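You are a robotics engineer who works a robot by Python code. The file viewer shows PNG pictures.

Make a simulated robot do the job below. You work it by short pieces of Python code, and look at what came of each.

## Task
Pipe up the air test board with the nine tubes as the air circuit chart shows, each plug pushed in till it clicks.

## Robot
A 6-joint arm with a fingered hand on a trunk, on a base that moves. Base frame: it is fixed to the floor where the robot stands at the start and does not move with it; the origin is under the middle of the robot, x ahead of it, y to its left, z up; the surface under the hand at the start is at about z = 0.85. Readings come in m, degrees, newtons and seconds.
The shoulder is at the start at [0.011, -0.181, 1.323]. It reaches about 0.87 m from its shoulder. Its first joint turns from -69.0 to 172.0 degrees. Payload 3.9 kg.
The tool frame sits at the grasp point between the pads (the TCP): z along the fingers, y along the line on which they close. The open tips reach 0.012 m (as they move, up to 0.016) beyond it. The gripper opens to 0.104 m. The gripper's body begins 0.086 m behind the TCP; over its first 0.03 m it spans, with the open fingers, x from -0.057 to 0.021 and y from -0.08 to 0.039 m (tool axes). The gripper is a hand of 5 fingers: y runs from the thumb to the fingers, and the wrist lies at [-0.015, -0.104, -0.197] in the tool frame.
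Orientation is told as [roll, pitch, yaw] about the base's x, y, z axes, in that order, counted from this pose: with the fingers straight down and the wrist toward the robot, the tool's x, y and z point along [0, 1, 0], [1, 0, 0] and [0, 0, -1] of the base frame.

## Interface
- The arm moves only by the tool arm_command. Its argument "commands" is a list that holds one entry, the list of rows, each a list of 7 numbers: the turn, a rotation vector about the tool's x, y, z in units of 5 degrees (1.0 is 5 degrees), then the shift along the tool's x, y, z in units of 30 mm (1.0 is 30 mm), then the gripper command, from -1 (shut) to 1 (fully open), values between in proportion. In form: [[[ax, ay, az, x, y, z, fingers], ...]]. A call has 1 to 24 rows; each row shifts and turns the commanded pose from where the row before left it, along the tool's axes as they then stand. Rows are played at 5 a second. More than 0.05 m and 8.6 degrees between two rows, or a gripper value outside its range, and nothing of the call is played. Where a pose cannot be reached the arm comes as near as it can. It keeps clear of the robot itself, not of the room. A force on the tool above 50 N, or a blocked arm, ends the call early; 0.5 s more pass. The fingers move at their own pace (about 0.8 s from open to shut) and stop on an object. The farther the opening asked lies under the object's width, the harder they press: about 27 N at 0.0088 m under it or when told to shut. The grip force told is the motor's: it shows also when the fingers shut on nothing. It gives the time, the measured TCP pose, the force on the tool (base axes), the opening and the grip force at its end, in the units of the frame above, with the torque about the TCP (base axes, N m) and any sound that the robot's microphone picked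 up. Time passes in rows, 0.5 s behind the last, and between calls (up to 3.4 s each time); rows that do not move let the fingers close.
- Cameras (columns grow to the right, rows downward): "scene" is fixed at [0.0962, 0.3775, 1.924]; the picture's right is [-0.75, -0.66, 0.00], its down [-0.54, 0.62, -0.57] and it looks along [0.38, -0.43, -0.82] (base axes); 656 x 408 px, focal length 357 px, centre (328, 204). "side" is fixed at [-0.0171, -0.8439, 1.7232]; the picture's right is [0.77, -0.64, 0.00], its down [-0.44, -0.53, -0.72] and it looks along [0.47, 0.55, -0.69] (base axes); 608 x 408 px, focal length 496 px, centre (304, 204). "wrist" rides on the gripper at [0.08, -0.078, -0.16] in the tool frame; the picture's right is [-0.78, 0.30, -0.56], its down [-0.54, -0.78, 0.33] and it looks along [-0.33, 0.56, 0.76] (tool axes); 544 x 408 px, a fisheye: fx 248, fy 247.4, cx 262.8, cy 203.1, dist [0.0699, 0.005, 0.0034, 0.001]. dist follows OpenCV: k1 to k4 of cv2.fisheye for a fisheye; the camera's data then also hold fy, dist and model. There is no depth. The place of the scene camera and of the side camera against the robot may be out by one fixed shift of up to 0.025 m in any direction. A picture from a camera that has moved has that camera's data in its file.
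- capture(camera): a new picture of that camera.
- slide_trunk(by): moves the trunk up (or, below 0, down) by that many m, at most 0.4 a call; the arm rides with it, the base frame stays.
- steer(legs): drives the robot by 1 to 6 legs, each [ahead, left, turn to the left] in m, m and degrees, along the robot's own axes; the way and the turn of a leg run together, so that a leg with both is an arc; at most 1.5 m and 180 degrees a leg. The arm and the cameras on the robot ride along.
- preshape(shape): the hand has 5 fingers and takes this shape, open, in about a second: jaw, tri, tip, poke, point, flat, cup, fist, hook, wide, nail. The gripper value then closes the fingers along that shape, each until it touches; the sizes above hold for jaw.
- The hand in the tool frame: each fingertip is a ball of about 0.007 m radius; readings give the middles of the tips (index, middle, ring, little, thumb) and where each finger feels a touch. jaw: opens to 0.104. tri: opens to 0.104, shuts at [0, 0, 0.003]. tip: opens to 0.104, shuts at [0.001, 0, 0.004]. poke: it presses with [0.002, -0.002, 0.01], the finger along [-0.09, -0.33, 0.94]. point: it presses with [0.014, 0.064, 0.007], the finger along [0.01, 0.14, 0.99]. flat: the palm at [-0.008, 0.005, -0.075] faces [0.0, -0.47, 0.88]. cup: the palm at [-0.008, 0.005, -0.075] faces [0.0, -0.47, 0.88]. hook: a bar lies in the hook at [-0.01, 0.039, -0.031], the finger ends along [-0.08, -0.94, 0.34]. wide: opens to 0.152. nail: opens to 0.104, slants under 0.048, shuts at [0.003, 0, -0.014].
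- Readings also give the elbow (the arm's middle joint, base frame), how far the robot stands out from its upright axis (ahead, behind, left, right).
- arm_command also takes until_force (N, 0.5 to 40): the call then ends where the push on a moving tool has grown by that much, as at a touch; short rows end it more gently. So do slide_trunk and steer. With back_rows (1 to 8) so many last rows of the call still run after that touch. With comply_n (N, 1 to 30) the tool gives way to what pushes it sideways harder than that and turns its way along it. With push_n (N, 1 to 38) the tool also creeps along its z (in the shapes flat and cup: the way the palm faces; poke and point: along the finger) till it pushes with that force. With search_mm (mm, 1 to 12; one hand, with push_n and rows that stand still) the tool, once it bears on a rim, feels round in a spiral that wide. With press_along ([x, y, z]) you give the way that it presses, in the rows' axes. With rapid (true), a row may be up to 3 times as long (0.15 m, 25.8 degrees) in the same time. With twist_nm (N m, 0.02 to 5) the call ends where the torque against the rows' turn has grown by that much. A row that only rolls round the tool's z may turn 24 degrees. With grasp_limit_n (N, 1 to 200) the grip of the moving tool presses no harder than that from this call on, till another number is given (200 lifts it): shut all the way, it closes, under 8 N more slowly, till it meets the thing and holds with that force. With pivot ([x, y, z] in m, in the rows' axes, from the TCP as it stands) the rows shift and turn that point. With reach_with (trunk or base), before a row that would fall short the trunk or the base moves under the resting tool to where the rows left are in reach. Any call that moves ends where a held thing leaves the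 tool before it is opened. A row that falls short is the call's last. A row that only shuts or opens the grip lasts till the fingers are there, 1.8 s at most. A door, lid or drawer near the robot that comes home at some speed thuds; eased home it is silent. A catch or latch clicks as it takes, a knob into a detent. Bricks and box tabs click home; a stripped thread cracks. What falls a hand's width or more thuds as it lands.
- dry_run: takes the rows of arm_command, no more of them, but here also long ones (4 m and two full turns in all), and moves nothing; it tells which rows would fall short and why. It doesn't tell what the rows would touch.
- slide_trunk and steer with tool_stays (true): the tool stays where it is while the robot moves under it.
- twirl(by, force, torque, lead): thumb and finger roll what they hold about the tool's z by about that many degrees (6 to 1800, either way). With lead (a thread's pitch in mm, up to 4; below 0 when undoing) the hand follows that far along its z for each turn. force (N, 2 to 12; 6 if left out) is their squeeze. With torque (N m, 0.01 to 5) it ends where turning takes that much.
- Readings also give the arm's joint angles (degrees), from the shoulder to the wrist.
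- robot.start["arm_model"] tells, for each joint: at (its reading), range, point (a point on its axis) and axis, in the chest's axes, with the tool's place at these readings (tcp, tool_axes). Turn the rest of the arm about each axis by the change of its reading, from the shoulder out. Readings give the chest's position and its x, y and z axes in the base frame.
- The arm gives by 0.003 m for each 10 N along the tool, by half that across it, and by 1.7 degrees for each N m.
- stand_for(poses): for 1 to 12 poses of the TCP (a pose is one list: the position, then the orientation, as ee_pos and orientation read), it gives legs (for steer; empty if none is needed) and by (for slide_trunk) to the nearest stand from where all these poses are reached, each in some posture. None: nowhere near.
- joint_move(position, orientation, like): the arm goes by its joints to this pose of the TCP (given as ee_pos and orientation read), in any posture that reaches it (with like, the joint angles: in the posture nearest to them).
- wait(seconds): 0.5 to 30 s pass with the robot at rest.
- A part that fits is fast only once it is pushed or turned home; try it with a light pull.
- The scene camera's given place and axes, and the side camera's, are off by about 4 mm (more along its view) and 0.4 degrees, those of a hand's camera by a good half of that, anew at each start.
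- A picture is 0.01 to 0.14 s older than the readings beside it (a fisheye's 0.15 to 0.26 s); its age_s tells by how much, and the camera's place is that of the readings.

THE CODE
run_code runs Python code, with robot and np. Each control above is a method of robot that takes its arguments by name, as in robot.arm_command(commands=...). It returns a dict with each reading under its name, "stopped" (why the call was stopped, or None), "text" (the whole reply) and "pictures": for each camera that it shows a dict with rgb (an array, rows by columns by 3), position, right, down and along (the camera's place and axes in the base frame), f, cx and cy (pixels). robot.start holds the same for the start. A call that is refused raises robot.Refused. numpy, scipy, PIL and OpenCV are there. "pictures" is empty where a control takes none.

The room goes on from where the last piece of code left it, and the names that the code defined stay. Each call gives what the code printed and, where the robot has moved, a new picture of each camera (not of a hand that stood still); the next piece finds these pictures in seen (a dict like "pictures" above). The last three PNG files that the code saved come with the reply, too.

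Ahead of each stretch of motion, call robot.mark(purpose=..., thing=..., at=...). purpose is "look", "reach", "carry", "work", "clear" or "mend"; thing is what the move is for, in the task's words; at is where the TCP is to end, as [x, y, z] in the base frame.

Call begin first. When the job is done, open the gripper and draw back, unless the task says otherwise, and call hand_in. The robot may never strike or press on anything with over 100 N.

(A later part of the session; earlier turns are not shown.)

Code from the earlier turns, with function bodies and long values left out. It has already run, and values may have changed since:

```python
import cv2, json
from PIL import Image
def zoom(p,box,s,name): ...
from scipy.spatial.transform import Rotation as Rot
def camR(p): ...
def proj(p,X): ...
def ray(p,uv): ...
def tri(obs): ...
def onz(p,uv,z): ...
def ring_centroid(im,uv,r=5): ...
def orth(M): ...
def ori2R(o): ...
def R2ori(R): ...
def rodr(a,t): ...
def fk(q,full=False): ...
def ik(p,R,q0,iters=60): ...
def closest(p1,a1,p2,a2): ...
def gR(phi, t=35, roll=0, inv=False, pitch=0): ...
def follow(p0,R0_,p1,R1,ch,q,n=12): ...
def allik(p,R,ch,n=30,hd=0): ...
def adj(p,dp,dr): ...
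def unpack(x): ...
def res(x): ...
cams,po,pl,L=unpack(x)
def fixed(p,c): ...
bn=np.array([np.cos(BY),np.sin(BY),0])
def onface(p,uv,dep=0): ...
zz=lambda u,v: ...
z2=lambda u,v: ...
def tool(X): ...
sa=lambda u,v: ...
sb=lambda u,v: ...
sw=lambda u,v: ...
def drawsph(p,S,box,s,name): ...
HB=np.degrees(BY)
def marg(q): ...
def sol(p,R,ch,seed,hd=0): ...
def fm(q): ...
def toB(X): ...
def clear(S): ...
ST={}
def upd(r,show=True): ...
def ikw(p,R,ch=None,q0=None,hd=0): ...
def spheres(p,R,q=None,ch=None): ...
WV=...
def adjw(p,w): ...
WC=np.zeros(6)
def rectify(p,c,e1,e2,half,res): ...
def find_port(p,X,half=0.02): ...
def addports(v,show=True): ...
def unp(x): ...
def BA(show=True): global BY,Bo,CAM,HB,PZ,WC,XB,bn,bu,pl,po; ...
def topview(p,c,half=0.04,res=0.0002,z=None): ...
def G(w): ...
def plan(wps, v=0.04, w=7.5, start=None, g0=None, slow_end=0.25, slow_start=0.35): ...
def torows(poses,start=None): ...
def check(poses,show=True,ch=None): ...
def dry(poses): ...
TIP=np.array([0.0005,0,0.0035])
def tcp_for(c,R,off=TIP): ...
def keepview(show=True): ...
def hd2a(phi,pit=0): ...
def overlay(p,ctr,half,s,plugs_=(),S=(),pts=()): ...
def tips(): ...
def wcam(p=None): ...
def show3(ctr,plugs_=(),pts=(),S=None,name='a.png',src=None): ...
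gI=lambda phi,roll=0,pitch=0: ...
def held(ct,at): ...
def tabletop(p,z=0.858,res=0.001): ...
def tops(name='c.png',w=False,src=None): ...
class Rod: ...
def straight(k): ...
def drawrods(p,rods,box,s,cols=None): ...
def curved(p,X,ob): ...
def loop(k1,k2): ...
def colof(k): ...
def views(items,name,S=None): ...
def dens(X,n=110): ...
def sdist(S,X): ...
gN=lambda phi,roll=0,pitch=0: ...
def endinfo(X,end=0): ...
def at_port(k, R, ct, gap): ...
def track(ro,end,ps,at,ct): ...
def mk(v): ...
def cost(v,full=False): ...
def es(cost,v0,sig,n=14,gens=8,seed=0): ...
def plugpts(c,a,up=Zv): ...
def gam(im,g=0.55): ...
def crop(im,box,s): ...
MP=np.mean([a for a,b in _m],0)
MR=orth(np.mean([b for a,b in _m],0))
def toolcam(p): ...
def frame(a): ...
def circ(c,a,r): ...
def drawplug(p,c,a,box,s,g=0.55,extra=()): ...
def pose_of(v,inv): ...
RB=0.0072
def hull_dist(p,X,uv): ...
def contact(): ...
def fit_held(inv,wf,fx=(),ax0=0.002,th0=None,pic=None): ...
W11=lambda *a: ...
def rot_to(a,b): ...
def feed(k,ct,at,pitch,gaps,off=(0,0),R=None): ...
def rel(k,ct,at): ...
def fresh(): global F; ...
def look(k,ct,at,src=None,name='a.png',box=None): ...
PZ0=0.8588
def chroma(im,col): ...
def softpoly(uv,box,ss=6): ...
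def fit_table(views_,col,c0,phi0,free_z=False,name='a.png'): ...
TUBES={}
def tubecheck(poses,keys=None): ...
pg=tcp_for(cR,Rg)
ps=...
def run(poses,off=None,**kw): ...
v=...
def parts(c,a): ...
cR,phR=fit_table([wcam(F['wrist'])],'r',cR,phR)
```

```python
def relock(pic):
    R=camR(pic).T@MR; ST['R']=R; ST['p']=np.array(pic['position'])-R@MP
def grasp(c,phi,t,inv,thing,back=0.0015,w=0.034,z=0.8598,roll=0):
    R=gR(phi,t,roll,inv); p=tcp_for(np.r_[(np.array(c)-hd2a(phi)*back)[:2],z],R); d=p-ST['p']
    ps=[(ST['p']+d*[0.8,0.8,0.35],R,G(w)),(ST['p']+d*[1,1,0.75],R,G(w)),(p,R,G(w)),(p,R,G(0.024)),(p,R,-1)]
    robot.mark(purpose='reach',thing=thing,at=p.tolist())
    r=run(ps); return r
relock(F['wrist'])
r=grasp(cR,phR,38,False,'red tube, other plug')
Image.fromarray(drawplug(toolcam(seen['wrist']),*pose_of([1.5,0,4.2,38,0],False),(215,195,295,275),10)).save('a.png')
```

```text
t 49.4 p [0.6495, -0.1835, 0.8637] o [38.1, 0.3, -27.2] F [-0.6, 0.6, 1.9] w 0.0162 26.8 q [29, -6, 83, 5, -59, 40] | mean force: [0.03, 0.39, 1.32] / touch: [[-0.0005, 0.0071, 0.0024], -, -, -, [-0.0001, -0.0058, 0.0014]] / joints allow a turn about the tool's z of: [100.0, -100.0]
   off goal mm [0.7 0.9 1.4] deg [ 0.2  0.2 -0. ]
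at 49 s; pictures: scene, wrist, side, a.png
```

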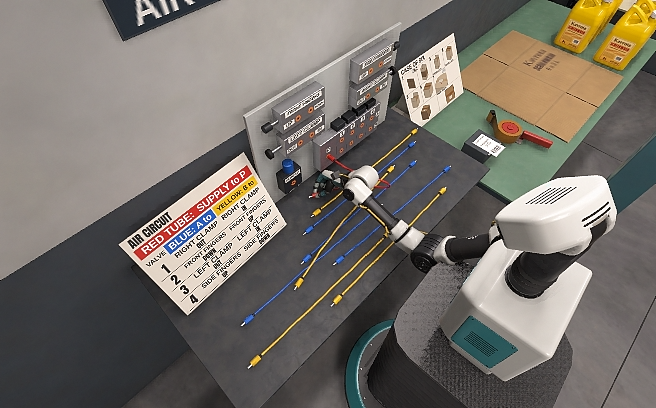

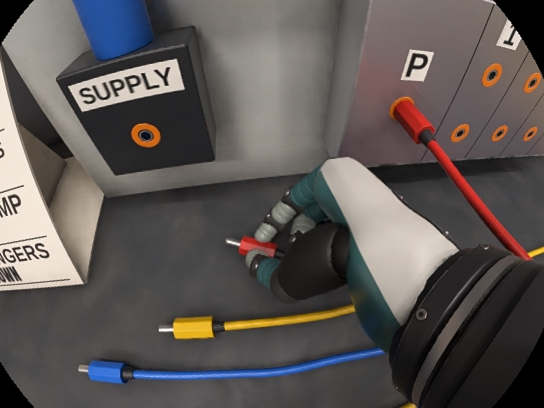

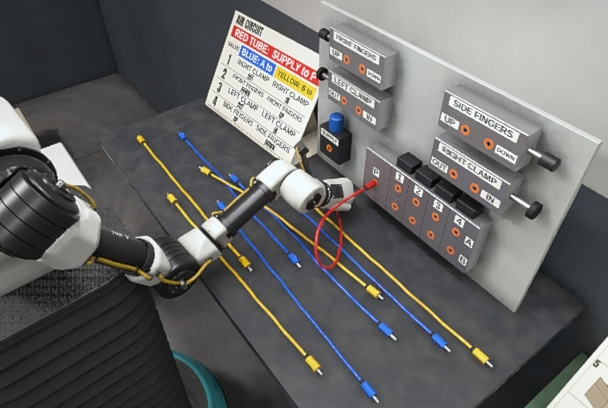

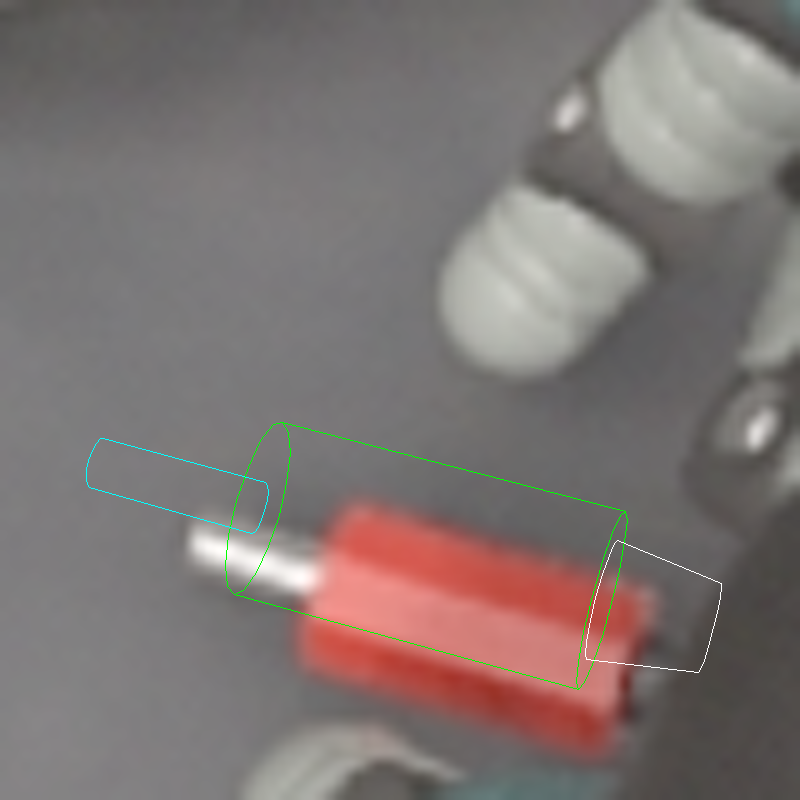

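```python
CN=np.array([0.0012,0.0003,0.0045]); AN=np.array([np.cos(np.radians(38)),0,np.sin(np.radians(38))])
Rs=gR(HB,36,47)
p0=ST['p']
ps=plan([(p0+[-0.008,-0.003,0.04],ST['R'],-1),(np.array([0.625,-0.175,0.945]),gR(25,37,30),-1),(at_port('S',Rs,CN,0.032),Rs,-1),(at_port('S',Rs,CN,0.012),Rs,-1)],v=0.03)
check(ps); dry(ps)
ro=TUBES['R'].copy(); ro,tr=track(ro,0,ps,AN,CN); views([(X,(230,40,40)) for X in tr[::3]]+[(ro.X,(255,255,255))],'a.png',spheres(*ps[-1][:2]))
```

```text
rows 13 ikerr 0.0000 limit margin 2 maxdq 8 board 0.027 table 0.027 min j4 80 min|j6| 62 end [41, -20, 80, -18, -91, 122]
would fall short: row 9, 10, 11, 12, 13 (row 9: the arm would meet the robot's body; short by 0.008 m and 6.0 degrees; no clear posture reaches the last pose from here; it does with the base 0.0 m ahead and 0.1 to the left; it does with the tool turned by [12.0, -7.0, 6.0] degrees about the base axes; with reach_with the robot looks for a place from which the rows are in reach)
fingertips at the last pose, as now bent (base frame): [[0.651, -0.125, 0.941], [0.609, -0.143, 0.979], [0.591, -0.137, 0.979], [0.579, -0.134, 0.978], [0.651, -0.112, 0.956]]
at 49 s; pictures: scene, wrist, side, a.png
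```

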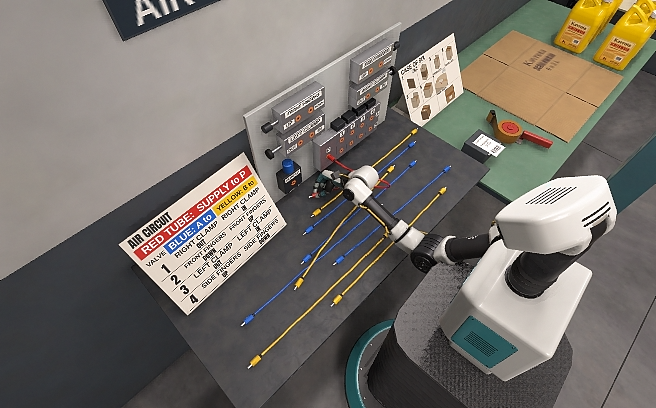

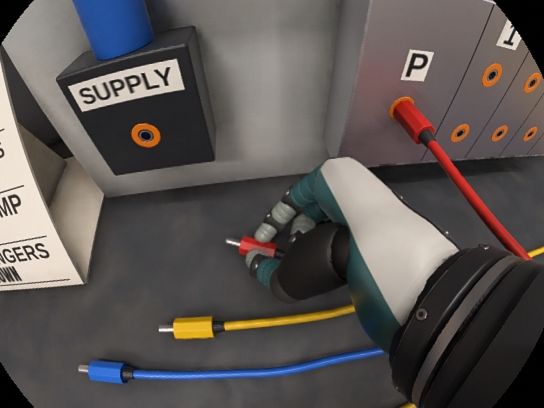

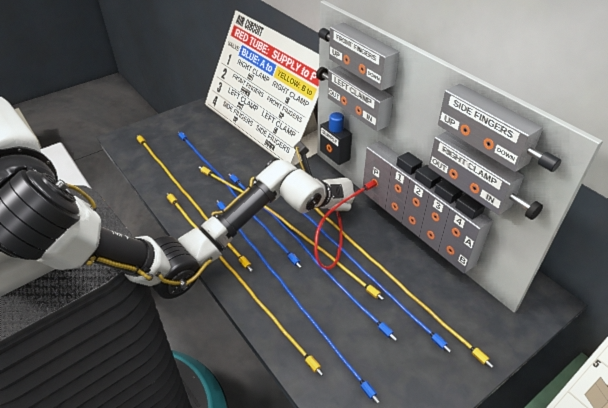

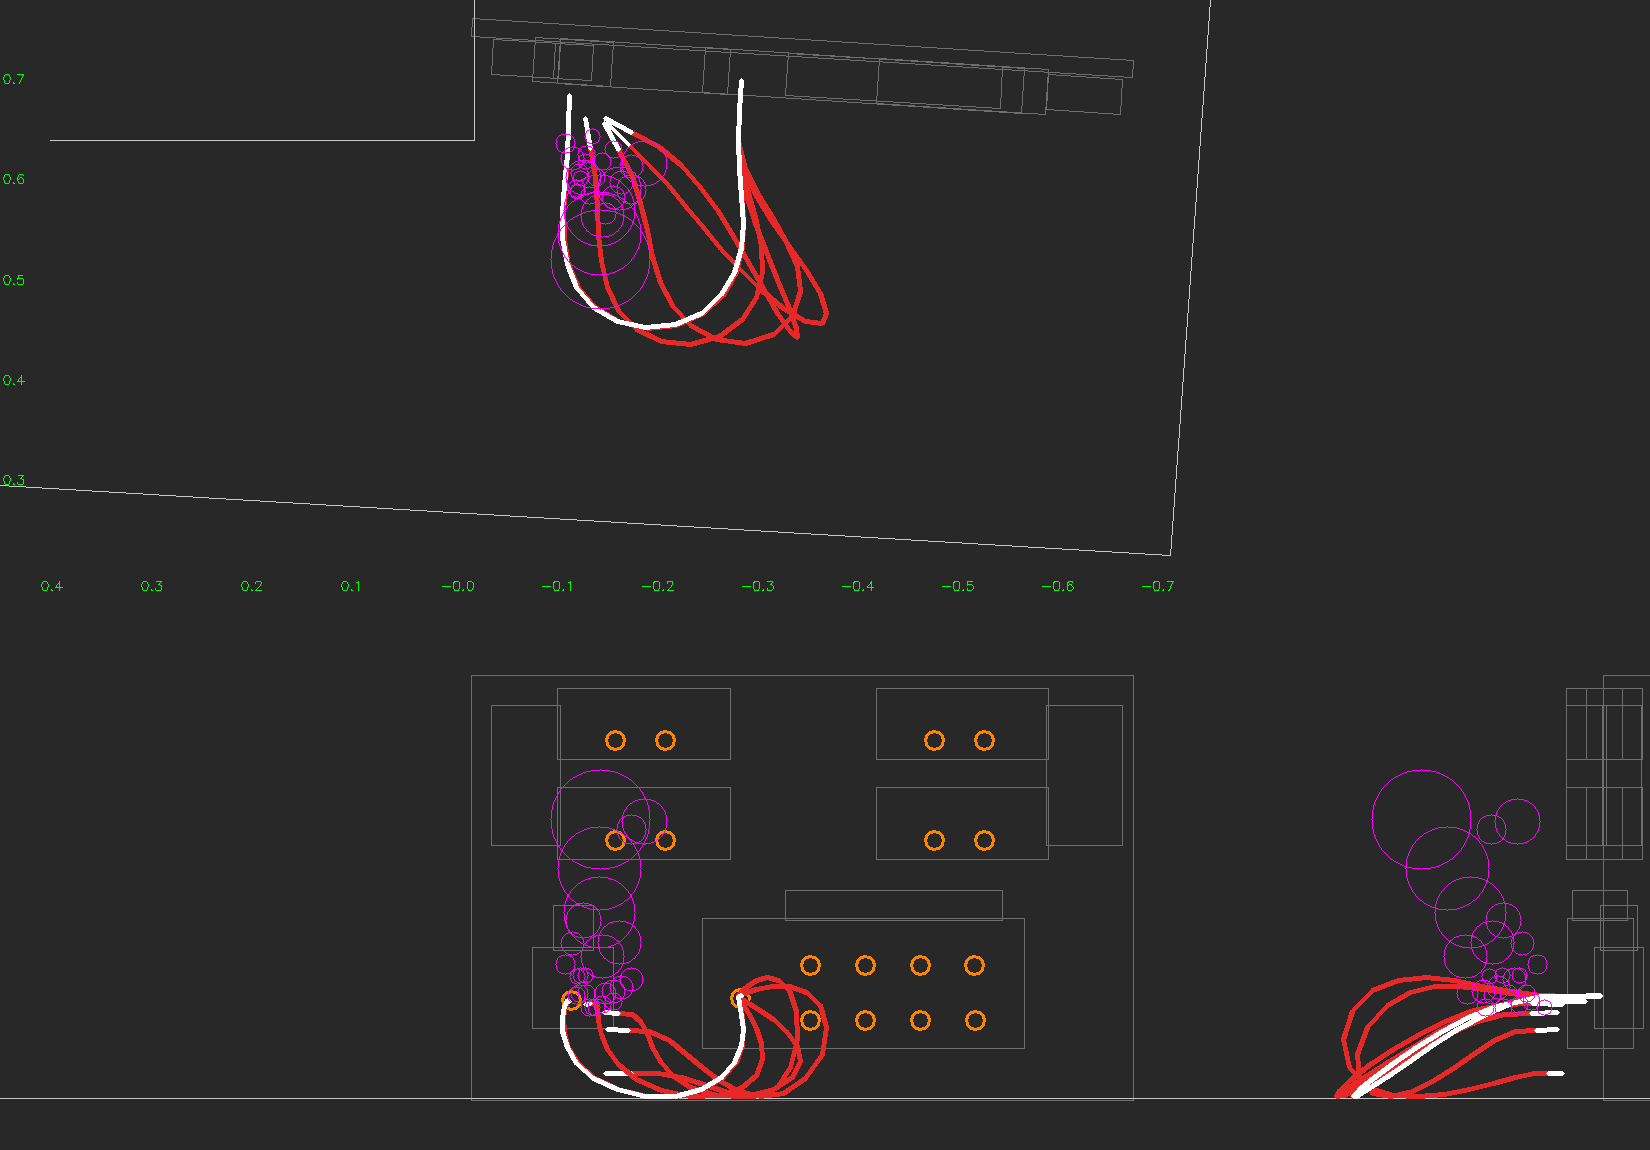

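```python
for rl in (60,68):
    Rs=gR(HB,36,rl)
    ps=plan([(p0+[-0.008,-0.003,0.04],ST['R'],-1),(np.array([0.63,-0.175,0.945]),gR(25,37,rl*0.7),-1),(at_port('S',Rs,CN,0.028),Rs,-1),(at_port('S',Rs,CN,0.012),Rs,-1)],v=0.03,w=8.3)
    check(ps); dry(ps); tubecheck(ps,['Y1','B1'])
```

```text
rows 13 ikerr 0.0000 limit margin 8 maxdq 8 board 0.026 table 0.026 min j4 85 min|j6| 63 end [39, -15, 85, -2, -91, 127]
every row is in reach
fingertips at the last pose, as now bent (base frame): [[0.651, -0.124, 0.94], [0.608, -0.149, 0.972], [0.59, -0.144, 0.973], [0.579, -0.14, 0.972], [0.651, -0.114, 0.957]]
tubes: {}
rows 14 ikerr 0.0000 limit margin 11 maxdq 8 board 0.026 table 0.026 min j4 85 min|j6| 63 end [37, -12, 87, 9, -90, 130]
every row is in reach
fingertips at the last pose, as now bent (base frame): [[0.651, -0.123, 0.939], [0.608, -0.153, 0.967], [0.59, -0.147, 0.968], [0.578, -0.144, 0.968], [0.651, -0.116, 0.958]]
tubes: {}
at 49 s; pictures: scene, wrist, side
```

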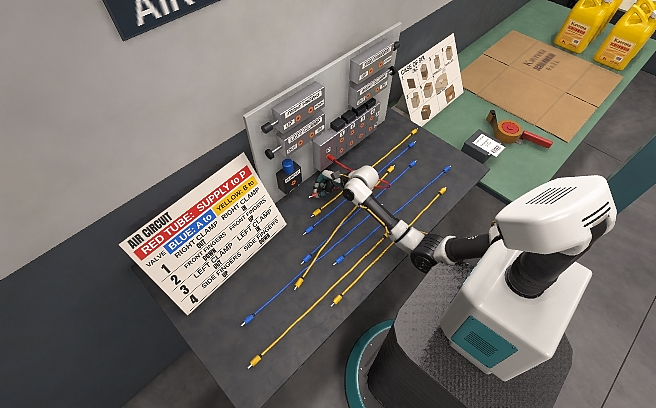

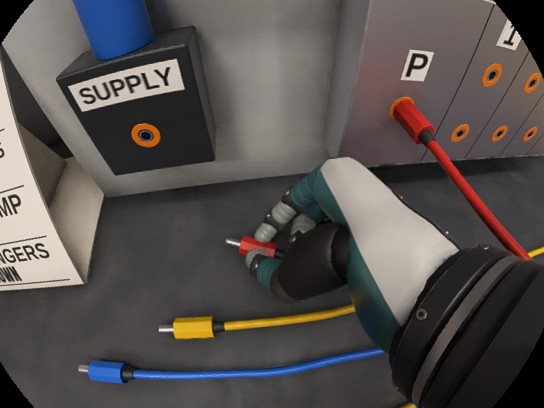

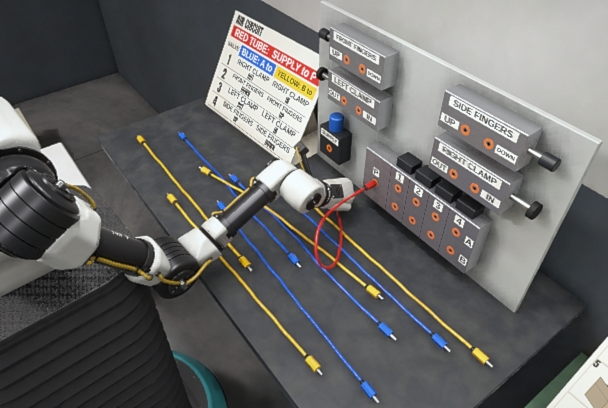

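```python
rl=63; Rs=gR(HB,36,rl)
ps=plan([(p0+[-0.008,-0.003,0.04],ST['R'],-1),(np.array([0.63,-0.175,0.945]),gR(25,37,rl*0.7),-1),(at_port('S',Rs,CN,0.028),Rs,-1),(at_port('S',Rs,CN,0.010),Rs,-1)],v=0.03,w=8.3)
robot.mark(purpose='carry',thing='red tube plug to SUPPLY',at=ps[-1][0].tolist())
r=run(ps)
```

```text
t 52.2 p [0.6328, -0.1416, 0.9453] o [38.6, 55.2, -80.3] F [-0.4, -0.3, -0.5] w 0.0001 1.1 q [37, -11, 89, 3, -95, 114] | joints allow a turn about the tool's z of: [60.0, -20.0] / heard: thud / stopped in row 12: the held thing left the tool; the commanded pose is now the measured one
   off goal mm [-20.6 -21.1  -5.8] deg [-7.7 -1.7 11.1]
at 52 s; pictures: scene, wrist, side
```

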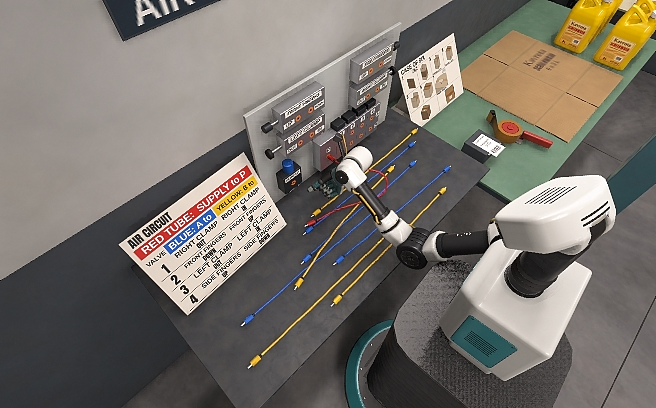

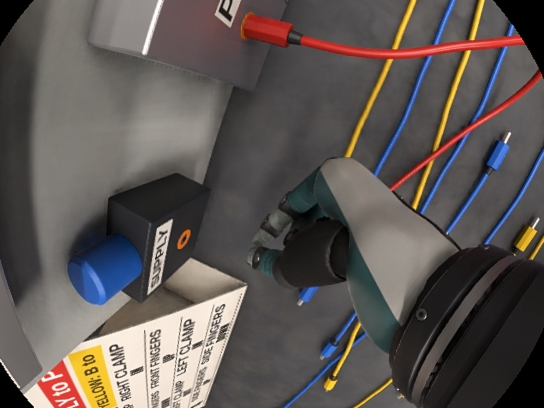

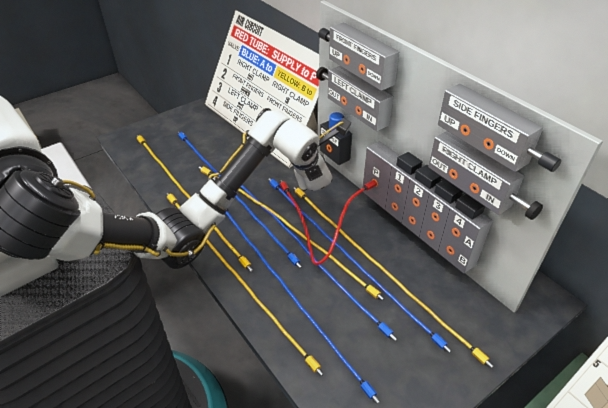

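```python
fresh(); relock(F['wrist'])
v=dict(pic=F['wrist'],p=ST['p'],R=ST['R']); addports(v); WV.append(v)
bxN=(200,205,280,285)
look('S',CN,AN,F,box=bxN)
Image.fromarray(np.hstack([crop(p['rgb'],bxN,11) for p in (seen['wrist'],F['wrist'])])).save('b.png')
```

```text
scene (284, 172, 308, 196) 25  side (305, 129, 345, 169) 15
at 53 s; pictures: a.png, b.png
```

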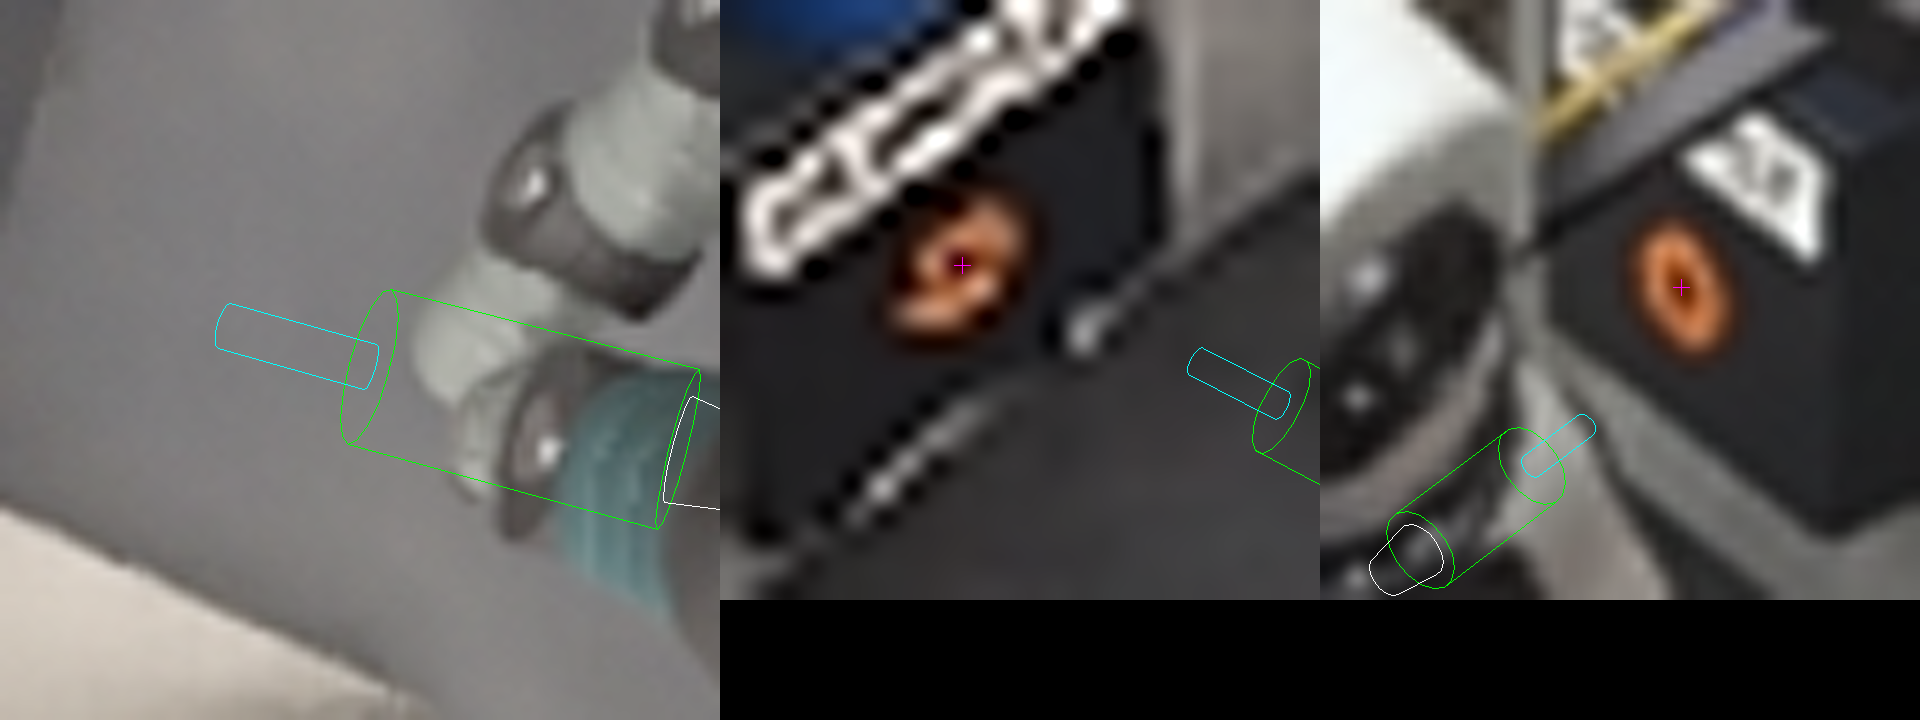

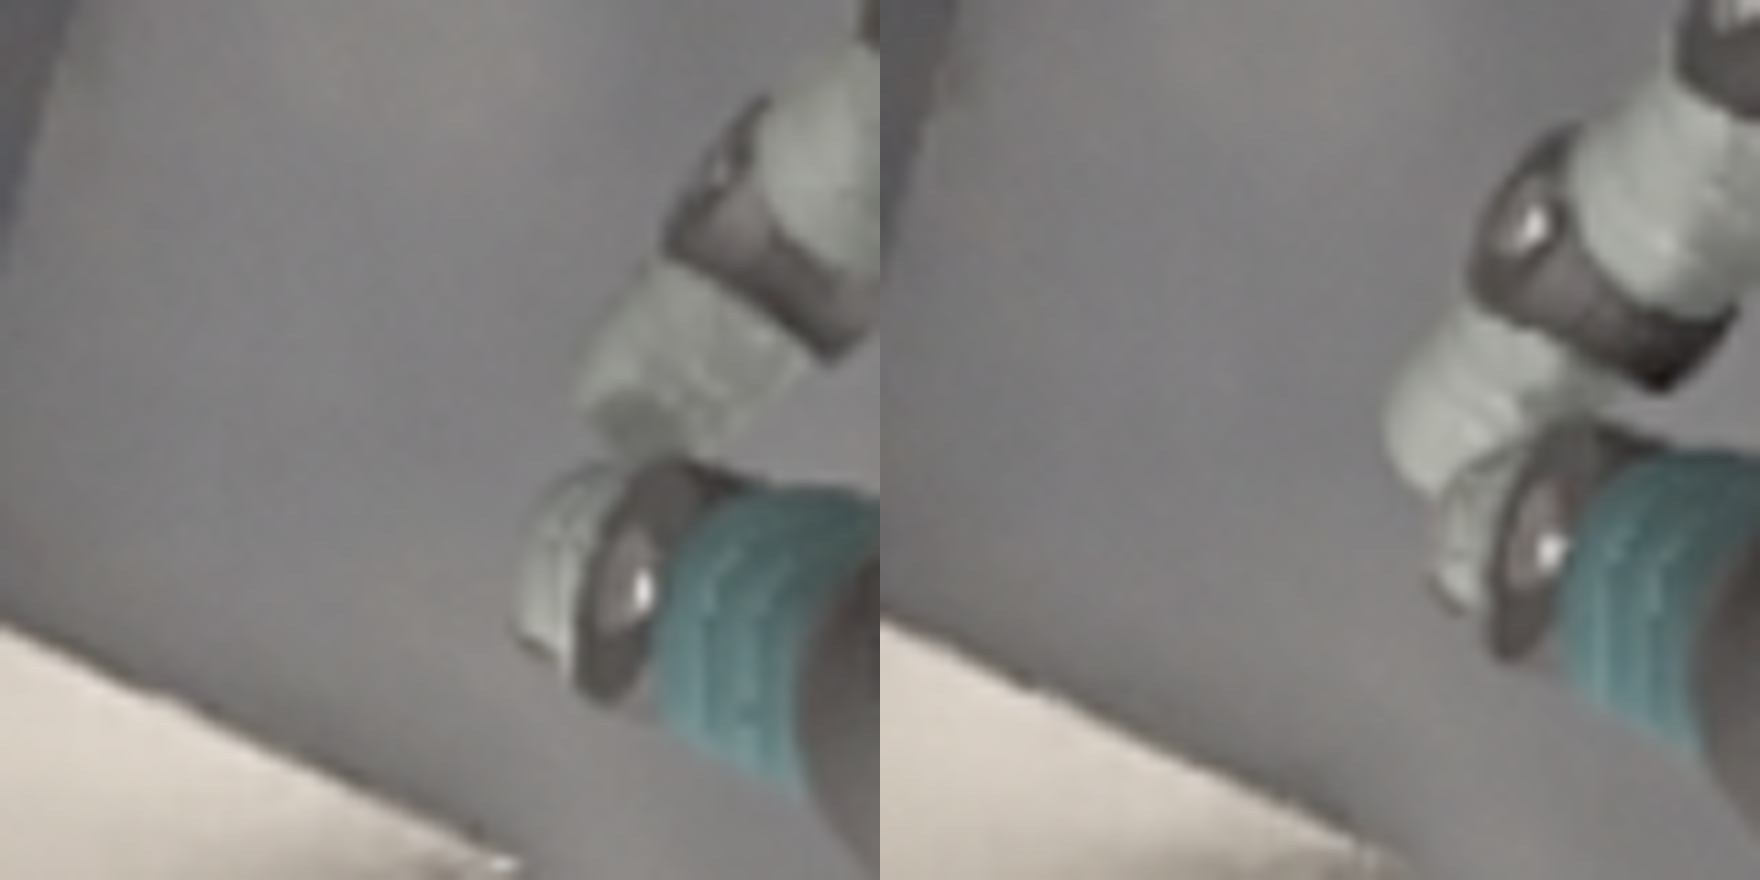

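```python
WV.pop()
zoom(F['scene'],(285,150,405,250),10,'a.png')
zoom(F['side'],(250,150,400,280),8,'b.png')
tops(src=F)
```

```text
at 53 s; pictures: a.png, b.png, c.png
```

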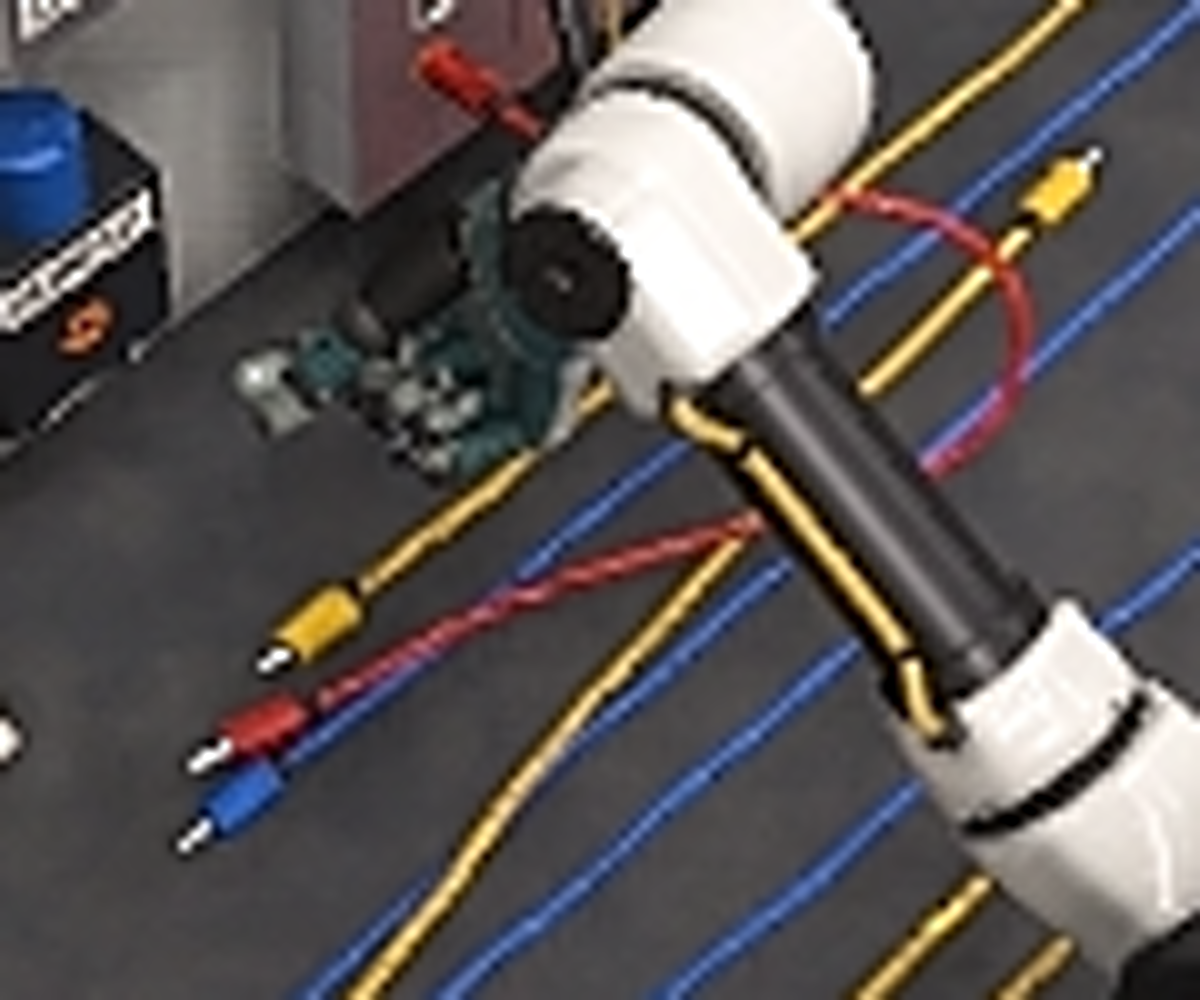

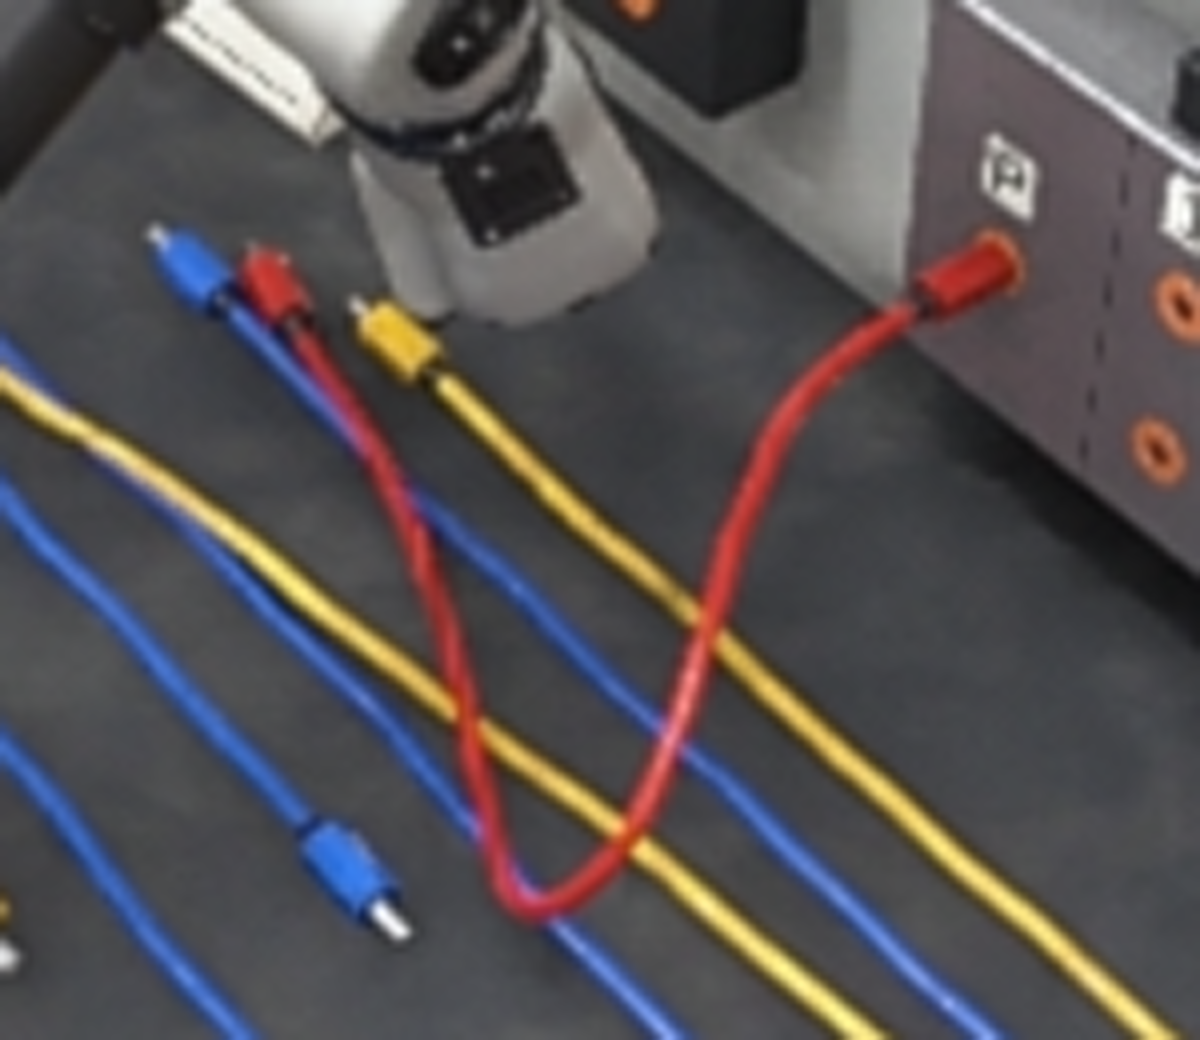

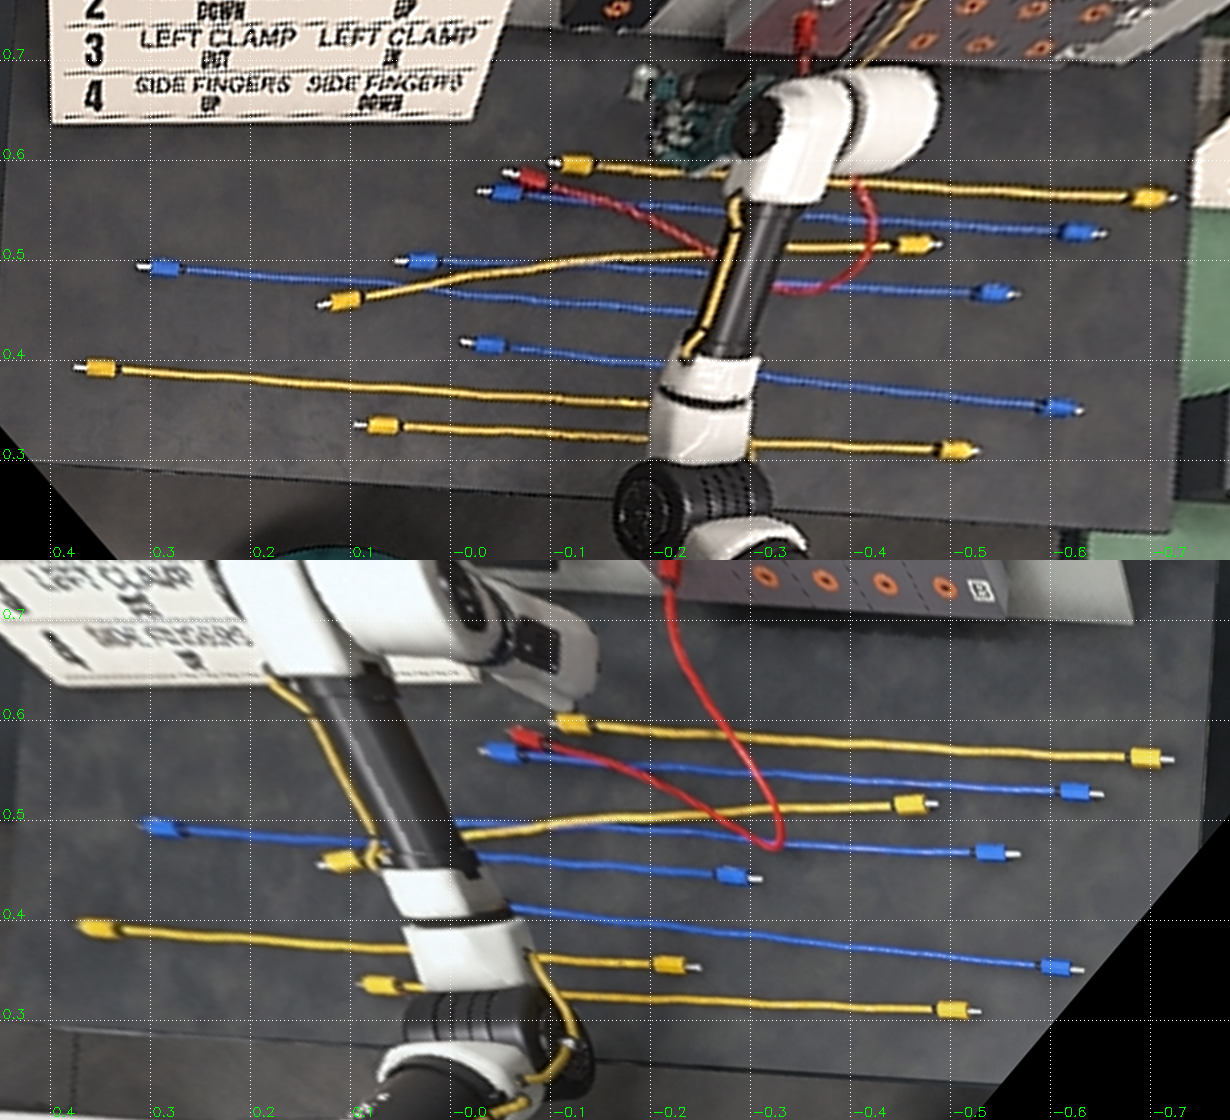

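```python
cR,phR=fit_table([fixed(F['scene'],'scene'),fixed(F['side'],'side')],'r',[0.583,-0.077],78)
robot.mark(purpose='mend',thing='red tube, dropped plug',at=(cR+[0,0,0.03]).tolist())
upd(robot.steer(legs=[[0,0.165,0]],tool_stays=True)); print(ST['ch'],ST['hd'])
Rg=gR(phR,38); pg=tcp_for(cR,Rg)
ST['g']=-1
ps=plan([(np.array([0.61,-0.11,0.96]),gR(55,37,20),G(0.03)),(pg+[0,0,0.07],Rg,G(0.034)),(pg+[0,0,0.028],Rg,G(0.034))],w=8.3)
o=check(ps); dry(ps)
if o[:,0].max()<0.002 and o[:,3].min()>0.01: r=run(ps)
```

```text
plug [ 0.5803 -0.0823  0.8588] heading 73.5 [-2.7 -5.3 -4.5]
t 56.9 p [0.6308, -0.1456, 0.9452] o [38.5, 55.2, -80.5] F [0.5, -0.2, -0.3] w 0.0001 26.9 q [38, 14, 88, 29, -95, 113] | 
[-0.0174  0.1079  1.2322] -0.2
rows 13 ikerr 0.0000 limit margin 21 maxdq 7 board 0.054 table 0.028 min j4 88 min|j6| 70 end [20, 10, 101, 28, -70, 33]
every row is in reach
fingertips at the last pose, as now bent (base frame): [[0.569, -0.079, 0.896], [0.569, -0.123, 0.927], [0.557, -0.141, 0.926], [0.554, -0.153, 0.923], [0.587, -0.094, 0.889]]
t 59.8 p [0.5793, -0.0834, 0.8907] o [38.0, -0.2, -16.7] F [-0.7, 0.3, 0.9] w 0.0338 0.1 q [20, 9, 101, 27, -71, 33] | joints allow a turn about the tool's z of: [90.0, -120.0]
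   off goal mm [-0.3  1.3  1.4] deg [-0.1 -0.2 -0.2]
at 60 s; pictures: scene, wrist, side, a.png
```

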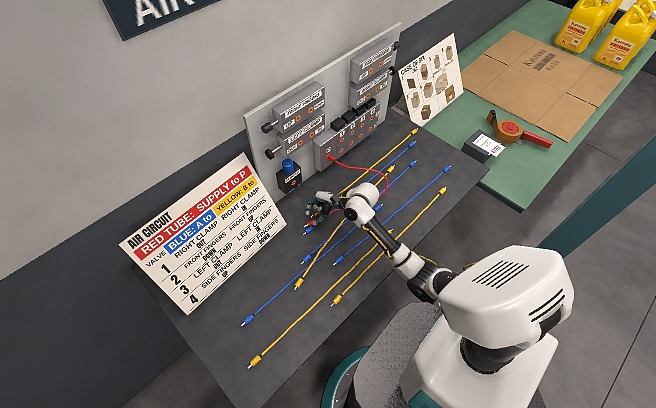

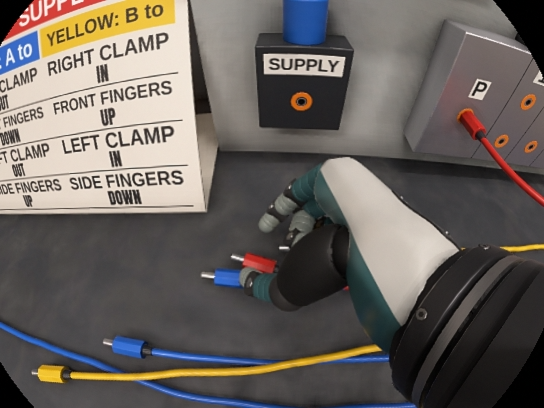

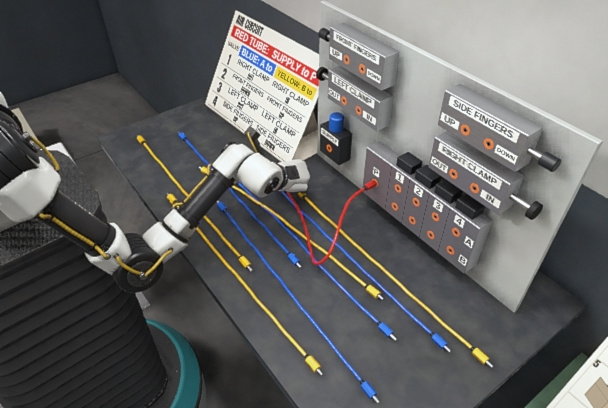

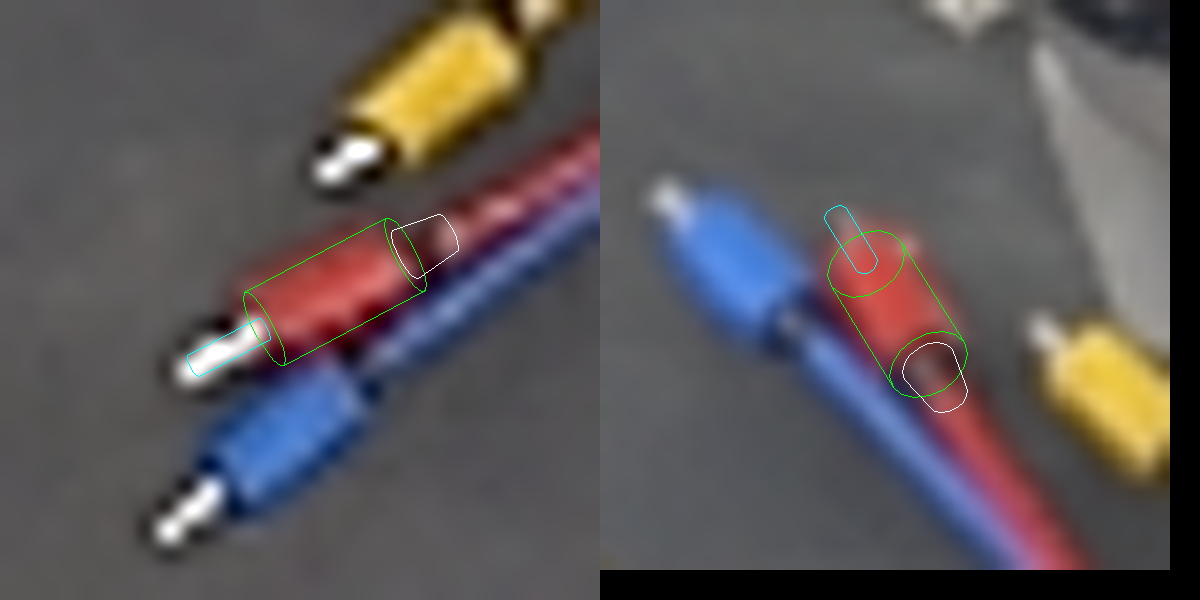

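```python
fresh(); relock(F['wrist'])
v=dict(pic=F['wrist'],p=ST['p'],R=ST['R']); addports(v); WV.append(v)
cR,phR=fit_table([wcam(F['wrist'])],'r',cR,phR)
def topgrid(p,c,half=0.06,res=0.00015,name='b.png',circles=()):
    im=topview(p,c,half,res,PZ0).copy(); n=im.shape[0]//2
    T=lambda X:(int(n+(c[1]-X[1])/res),int(n+(c[0]-X[0])/res))
    for xx in np.arange(np.ceil((c[0]-half)*100),(c[0]+half)*100)/100:
        j=T((xx,c[1]))[1]; im[min(j,2*n),::6]=255; cv2.putText(im,'%.2f'%xx,(2,j-2),0,0.4,(0,255,0),1)
    for yy in np.arange(np.ceil((c[1]-half)*100),(c[1]+half)*100)/100:
        i=T((c[0],yy))[0]; im[::6,min(i,2*n)]=255; cv2.putText(im,'%.2f'%yy,(i+2,2*n-4),0,0.4,(0,255,0),1)
    for X in circles: cv2.circle(im,T(X),int(X[3]/res),(255,0,255),1)
    Image.fromarray(im).save(name)
topgrid(wcam(F['wrist']),cR,circles=tips()); print(tips(), pl['B1_L'],pl['Y1_L'])
```

```text
S [-1.4  1.7] 0.0106 1.04; A1 [-1.6  1.6] 0.0106 1.18; B1 [-1.5  1.4] 0.0108 1.21; B2 [-1.4  1.3] 0.0109 1.29; 
plug [ 0.5811 -0.0796  0.8588] heading 74.1 [0.8 2.6 0.7]
[[ 0.6025 -0.0879  0.8873  0.007 ]
 [ 0.5565 -0.074   0.8883  0.007 ]] [ 0.5673 -0.0546  0.8586] [ 0.5958 -0.1244  0.8586]
at 60 s; pictures: a.png, b.png
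```

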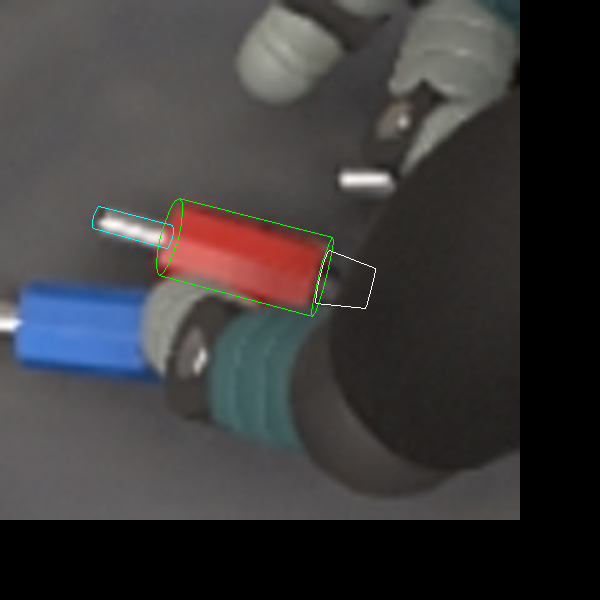

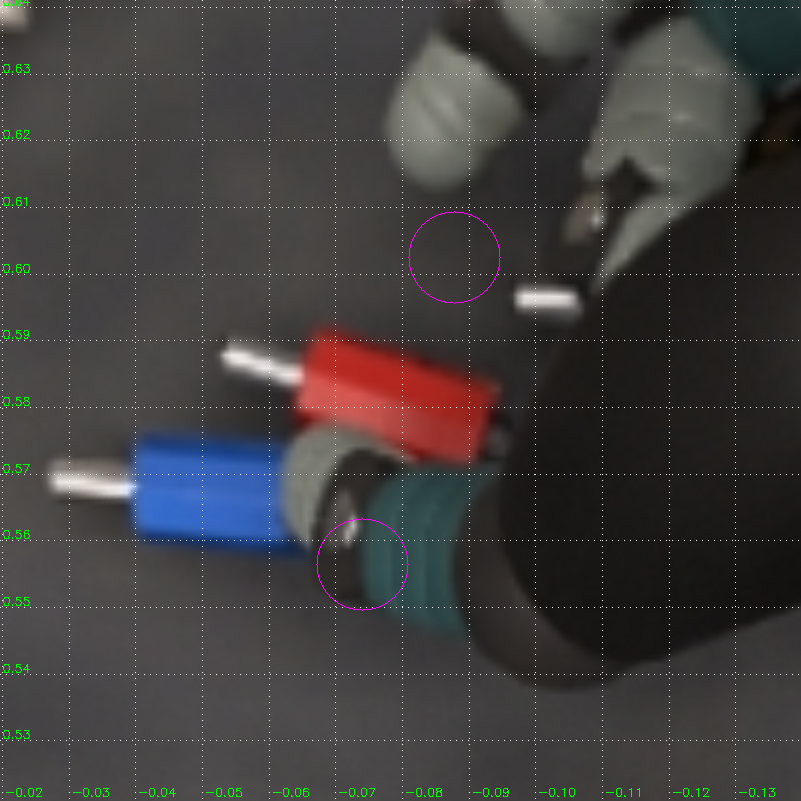

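```python
tR_=34; Rg=gR(phR,tR_); n_p=Rg[:,1].copy(); print(n_p)
w=0.022; th1=np.array([0.566,-0.0795,0]); H1=th1+n_p*0.017
def T_(xy,z): return np.r_[(xy-Rg@TIP)[:2],z]
ps=[(T_(H1,0.884),Rg,G(0.026)),(T_(H1,0.876),Rg,G(w)),(T_(H1,0.872),Rg,G(w)),(T_(H1+n_p*0.004,0.8712),Rg,G(w)),(T_(H1+n_p*0.008,0.869),Rg,G(w)),(T_(H1+n_p*0.0105,0.865),Rg,G(w)),(T_(H1+n_p*0.0115,0.862),Rg,G(w)),(T_(H1+n_p*0.0115,0.8603),Rg,G(w))]
robot.mark(purpose='mend',thing='red tube, dropped plug',at=ps[-1][0].tolist())
r=run(ps); print(tips())
fresh(); 
c_,ph_=fit_table([wcam(F['wrist'])],'r',[0.59,-0.082],phR); topgrid(wcam(F['wrist']),cR,circles=tips())
```

```text
[ 0.9618 -0.2737  0.    ]
t 61.6 p [0.5933, -0.0895, 0.8626] o [34.0, 0.0, -16.0] F [-1.3, -0.2, 6.9] w 0.0227 0.1 q [23, 8, 94, 24, -69, 28] | touch: [[-0.0051, 0.0183, 0.0115], -, -, -, [-0.0053, -0.0207, 0.0116]] / joints allow a turn about the tool's z of: [130.0, -90.0]
   off goal mm [0.5 0.1 2.3] deg [ 0.   0.  -0.1]
[[ 0.6097 -0.0921  0.8588  0.007 ]
 [ 0.5748 -0.0812  0.8607  0.007 ]]
plug [ 0.5932 -0.0839  0.8588] heading 69.3 [ 3.2 -1.9 -4.8]
at 62 s; pictures: scene, wrist, side, a.png, b.png
```

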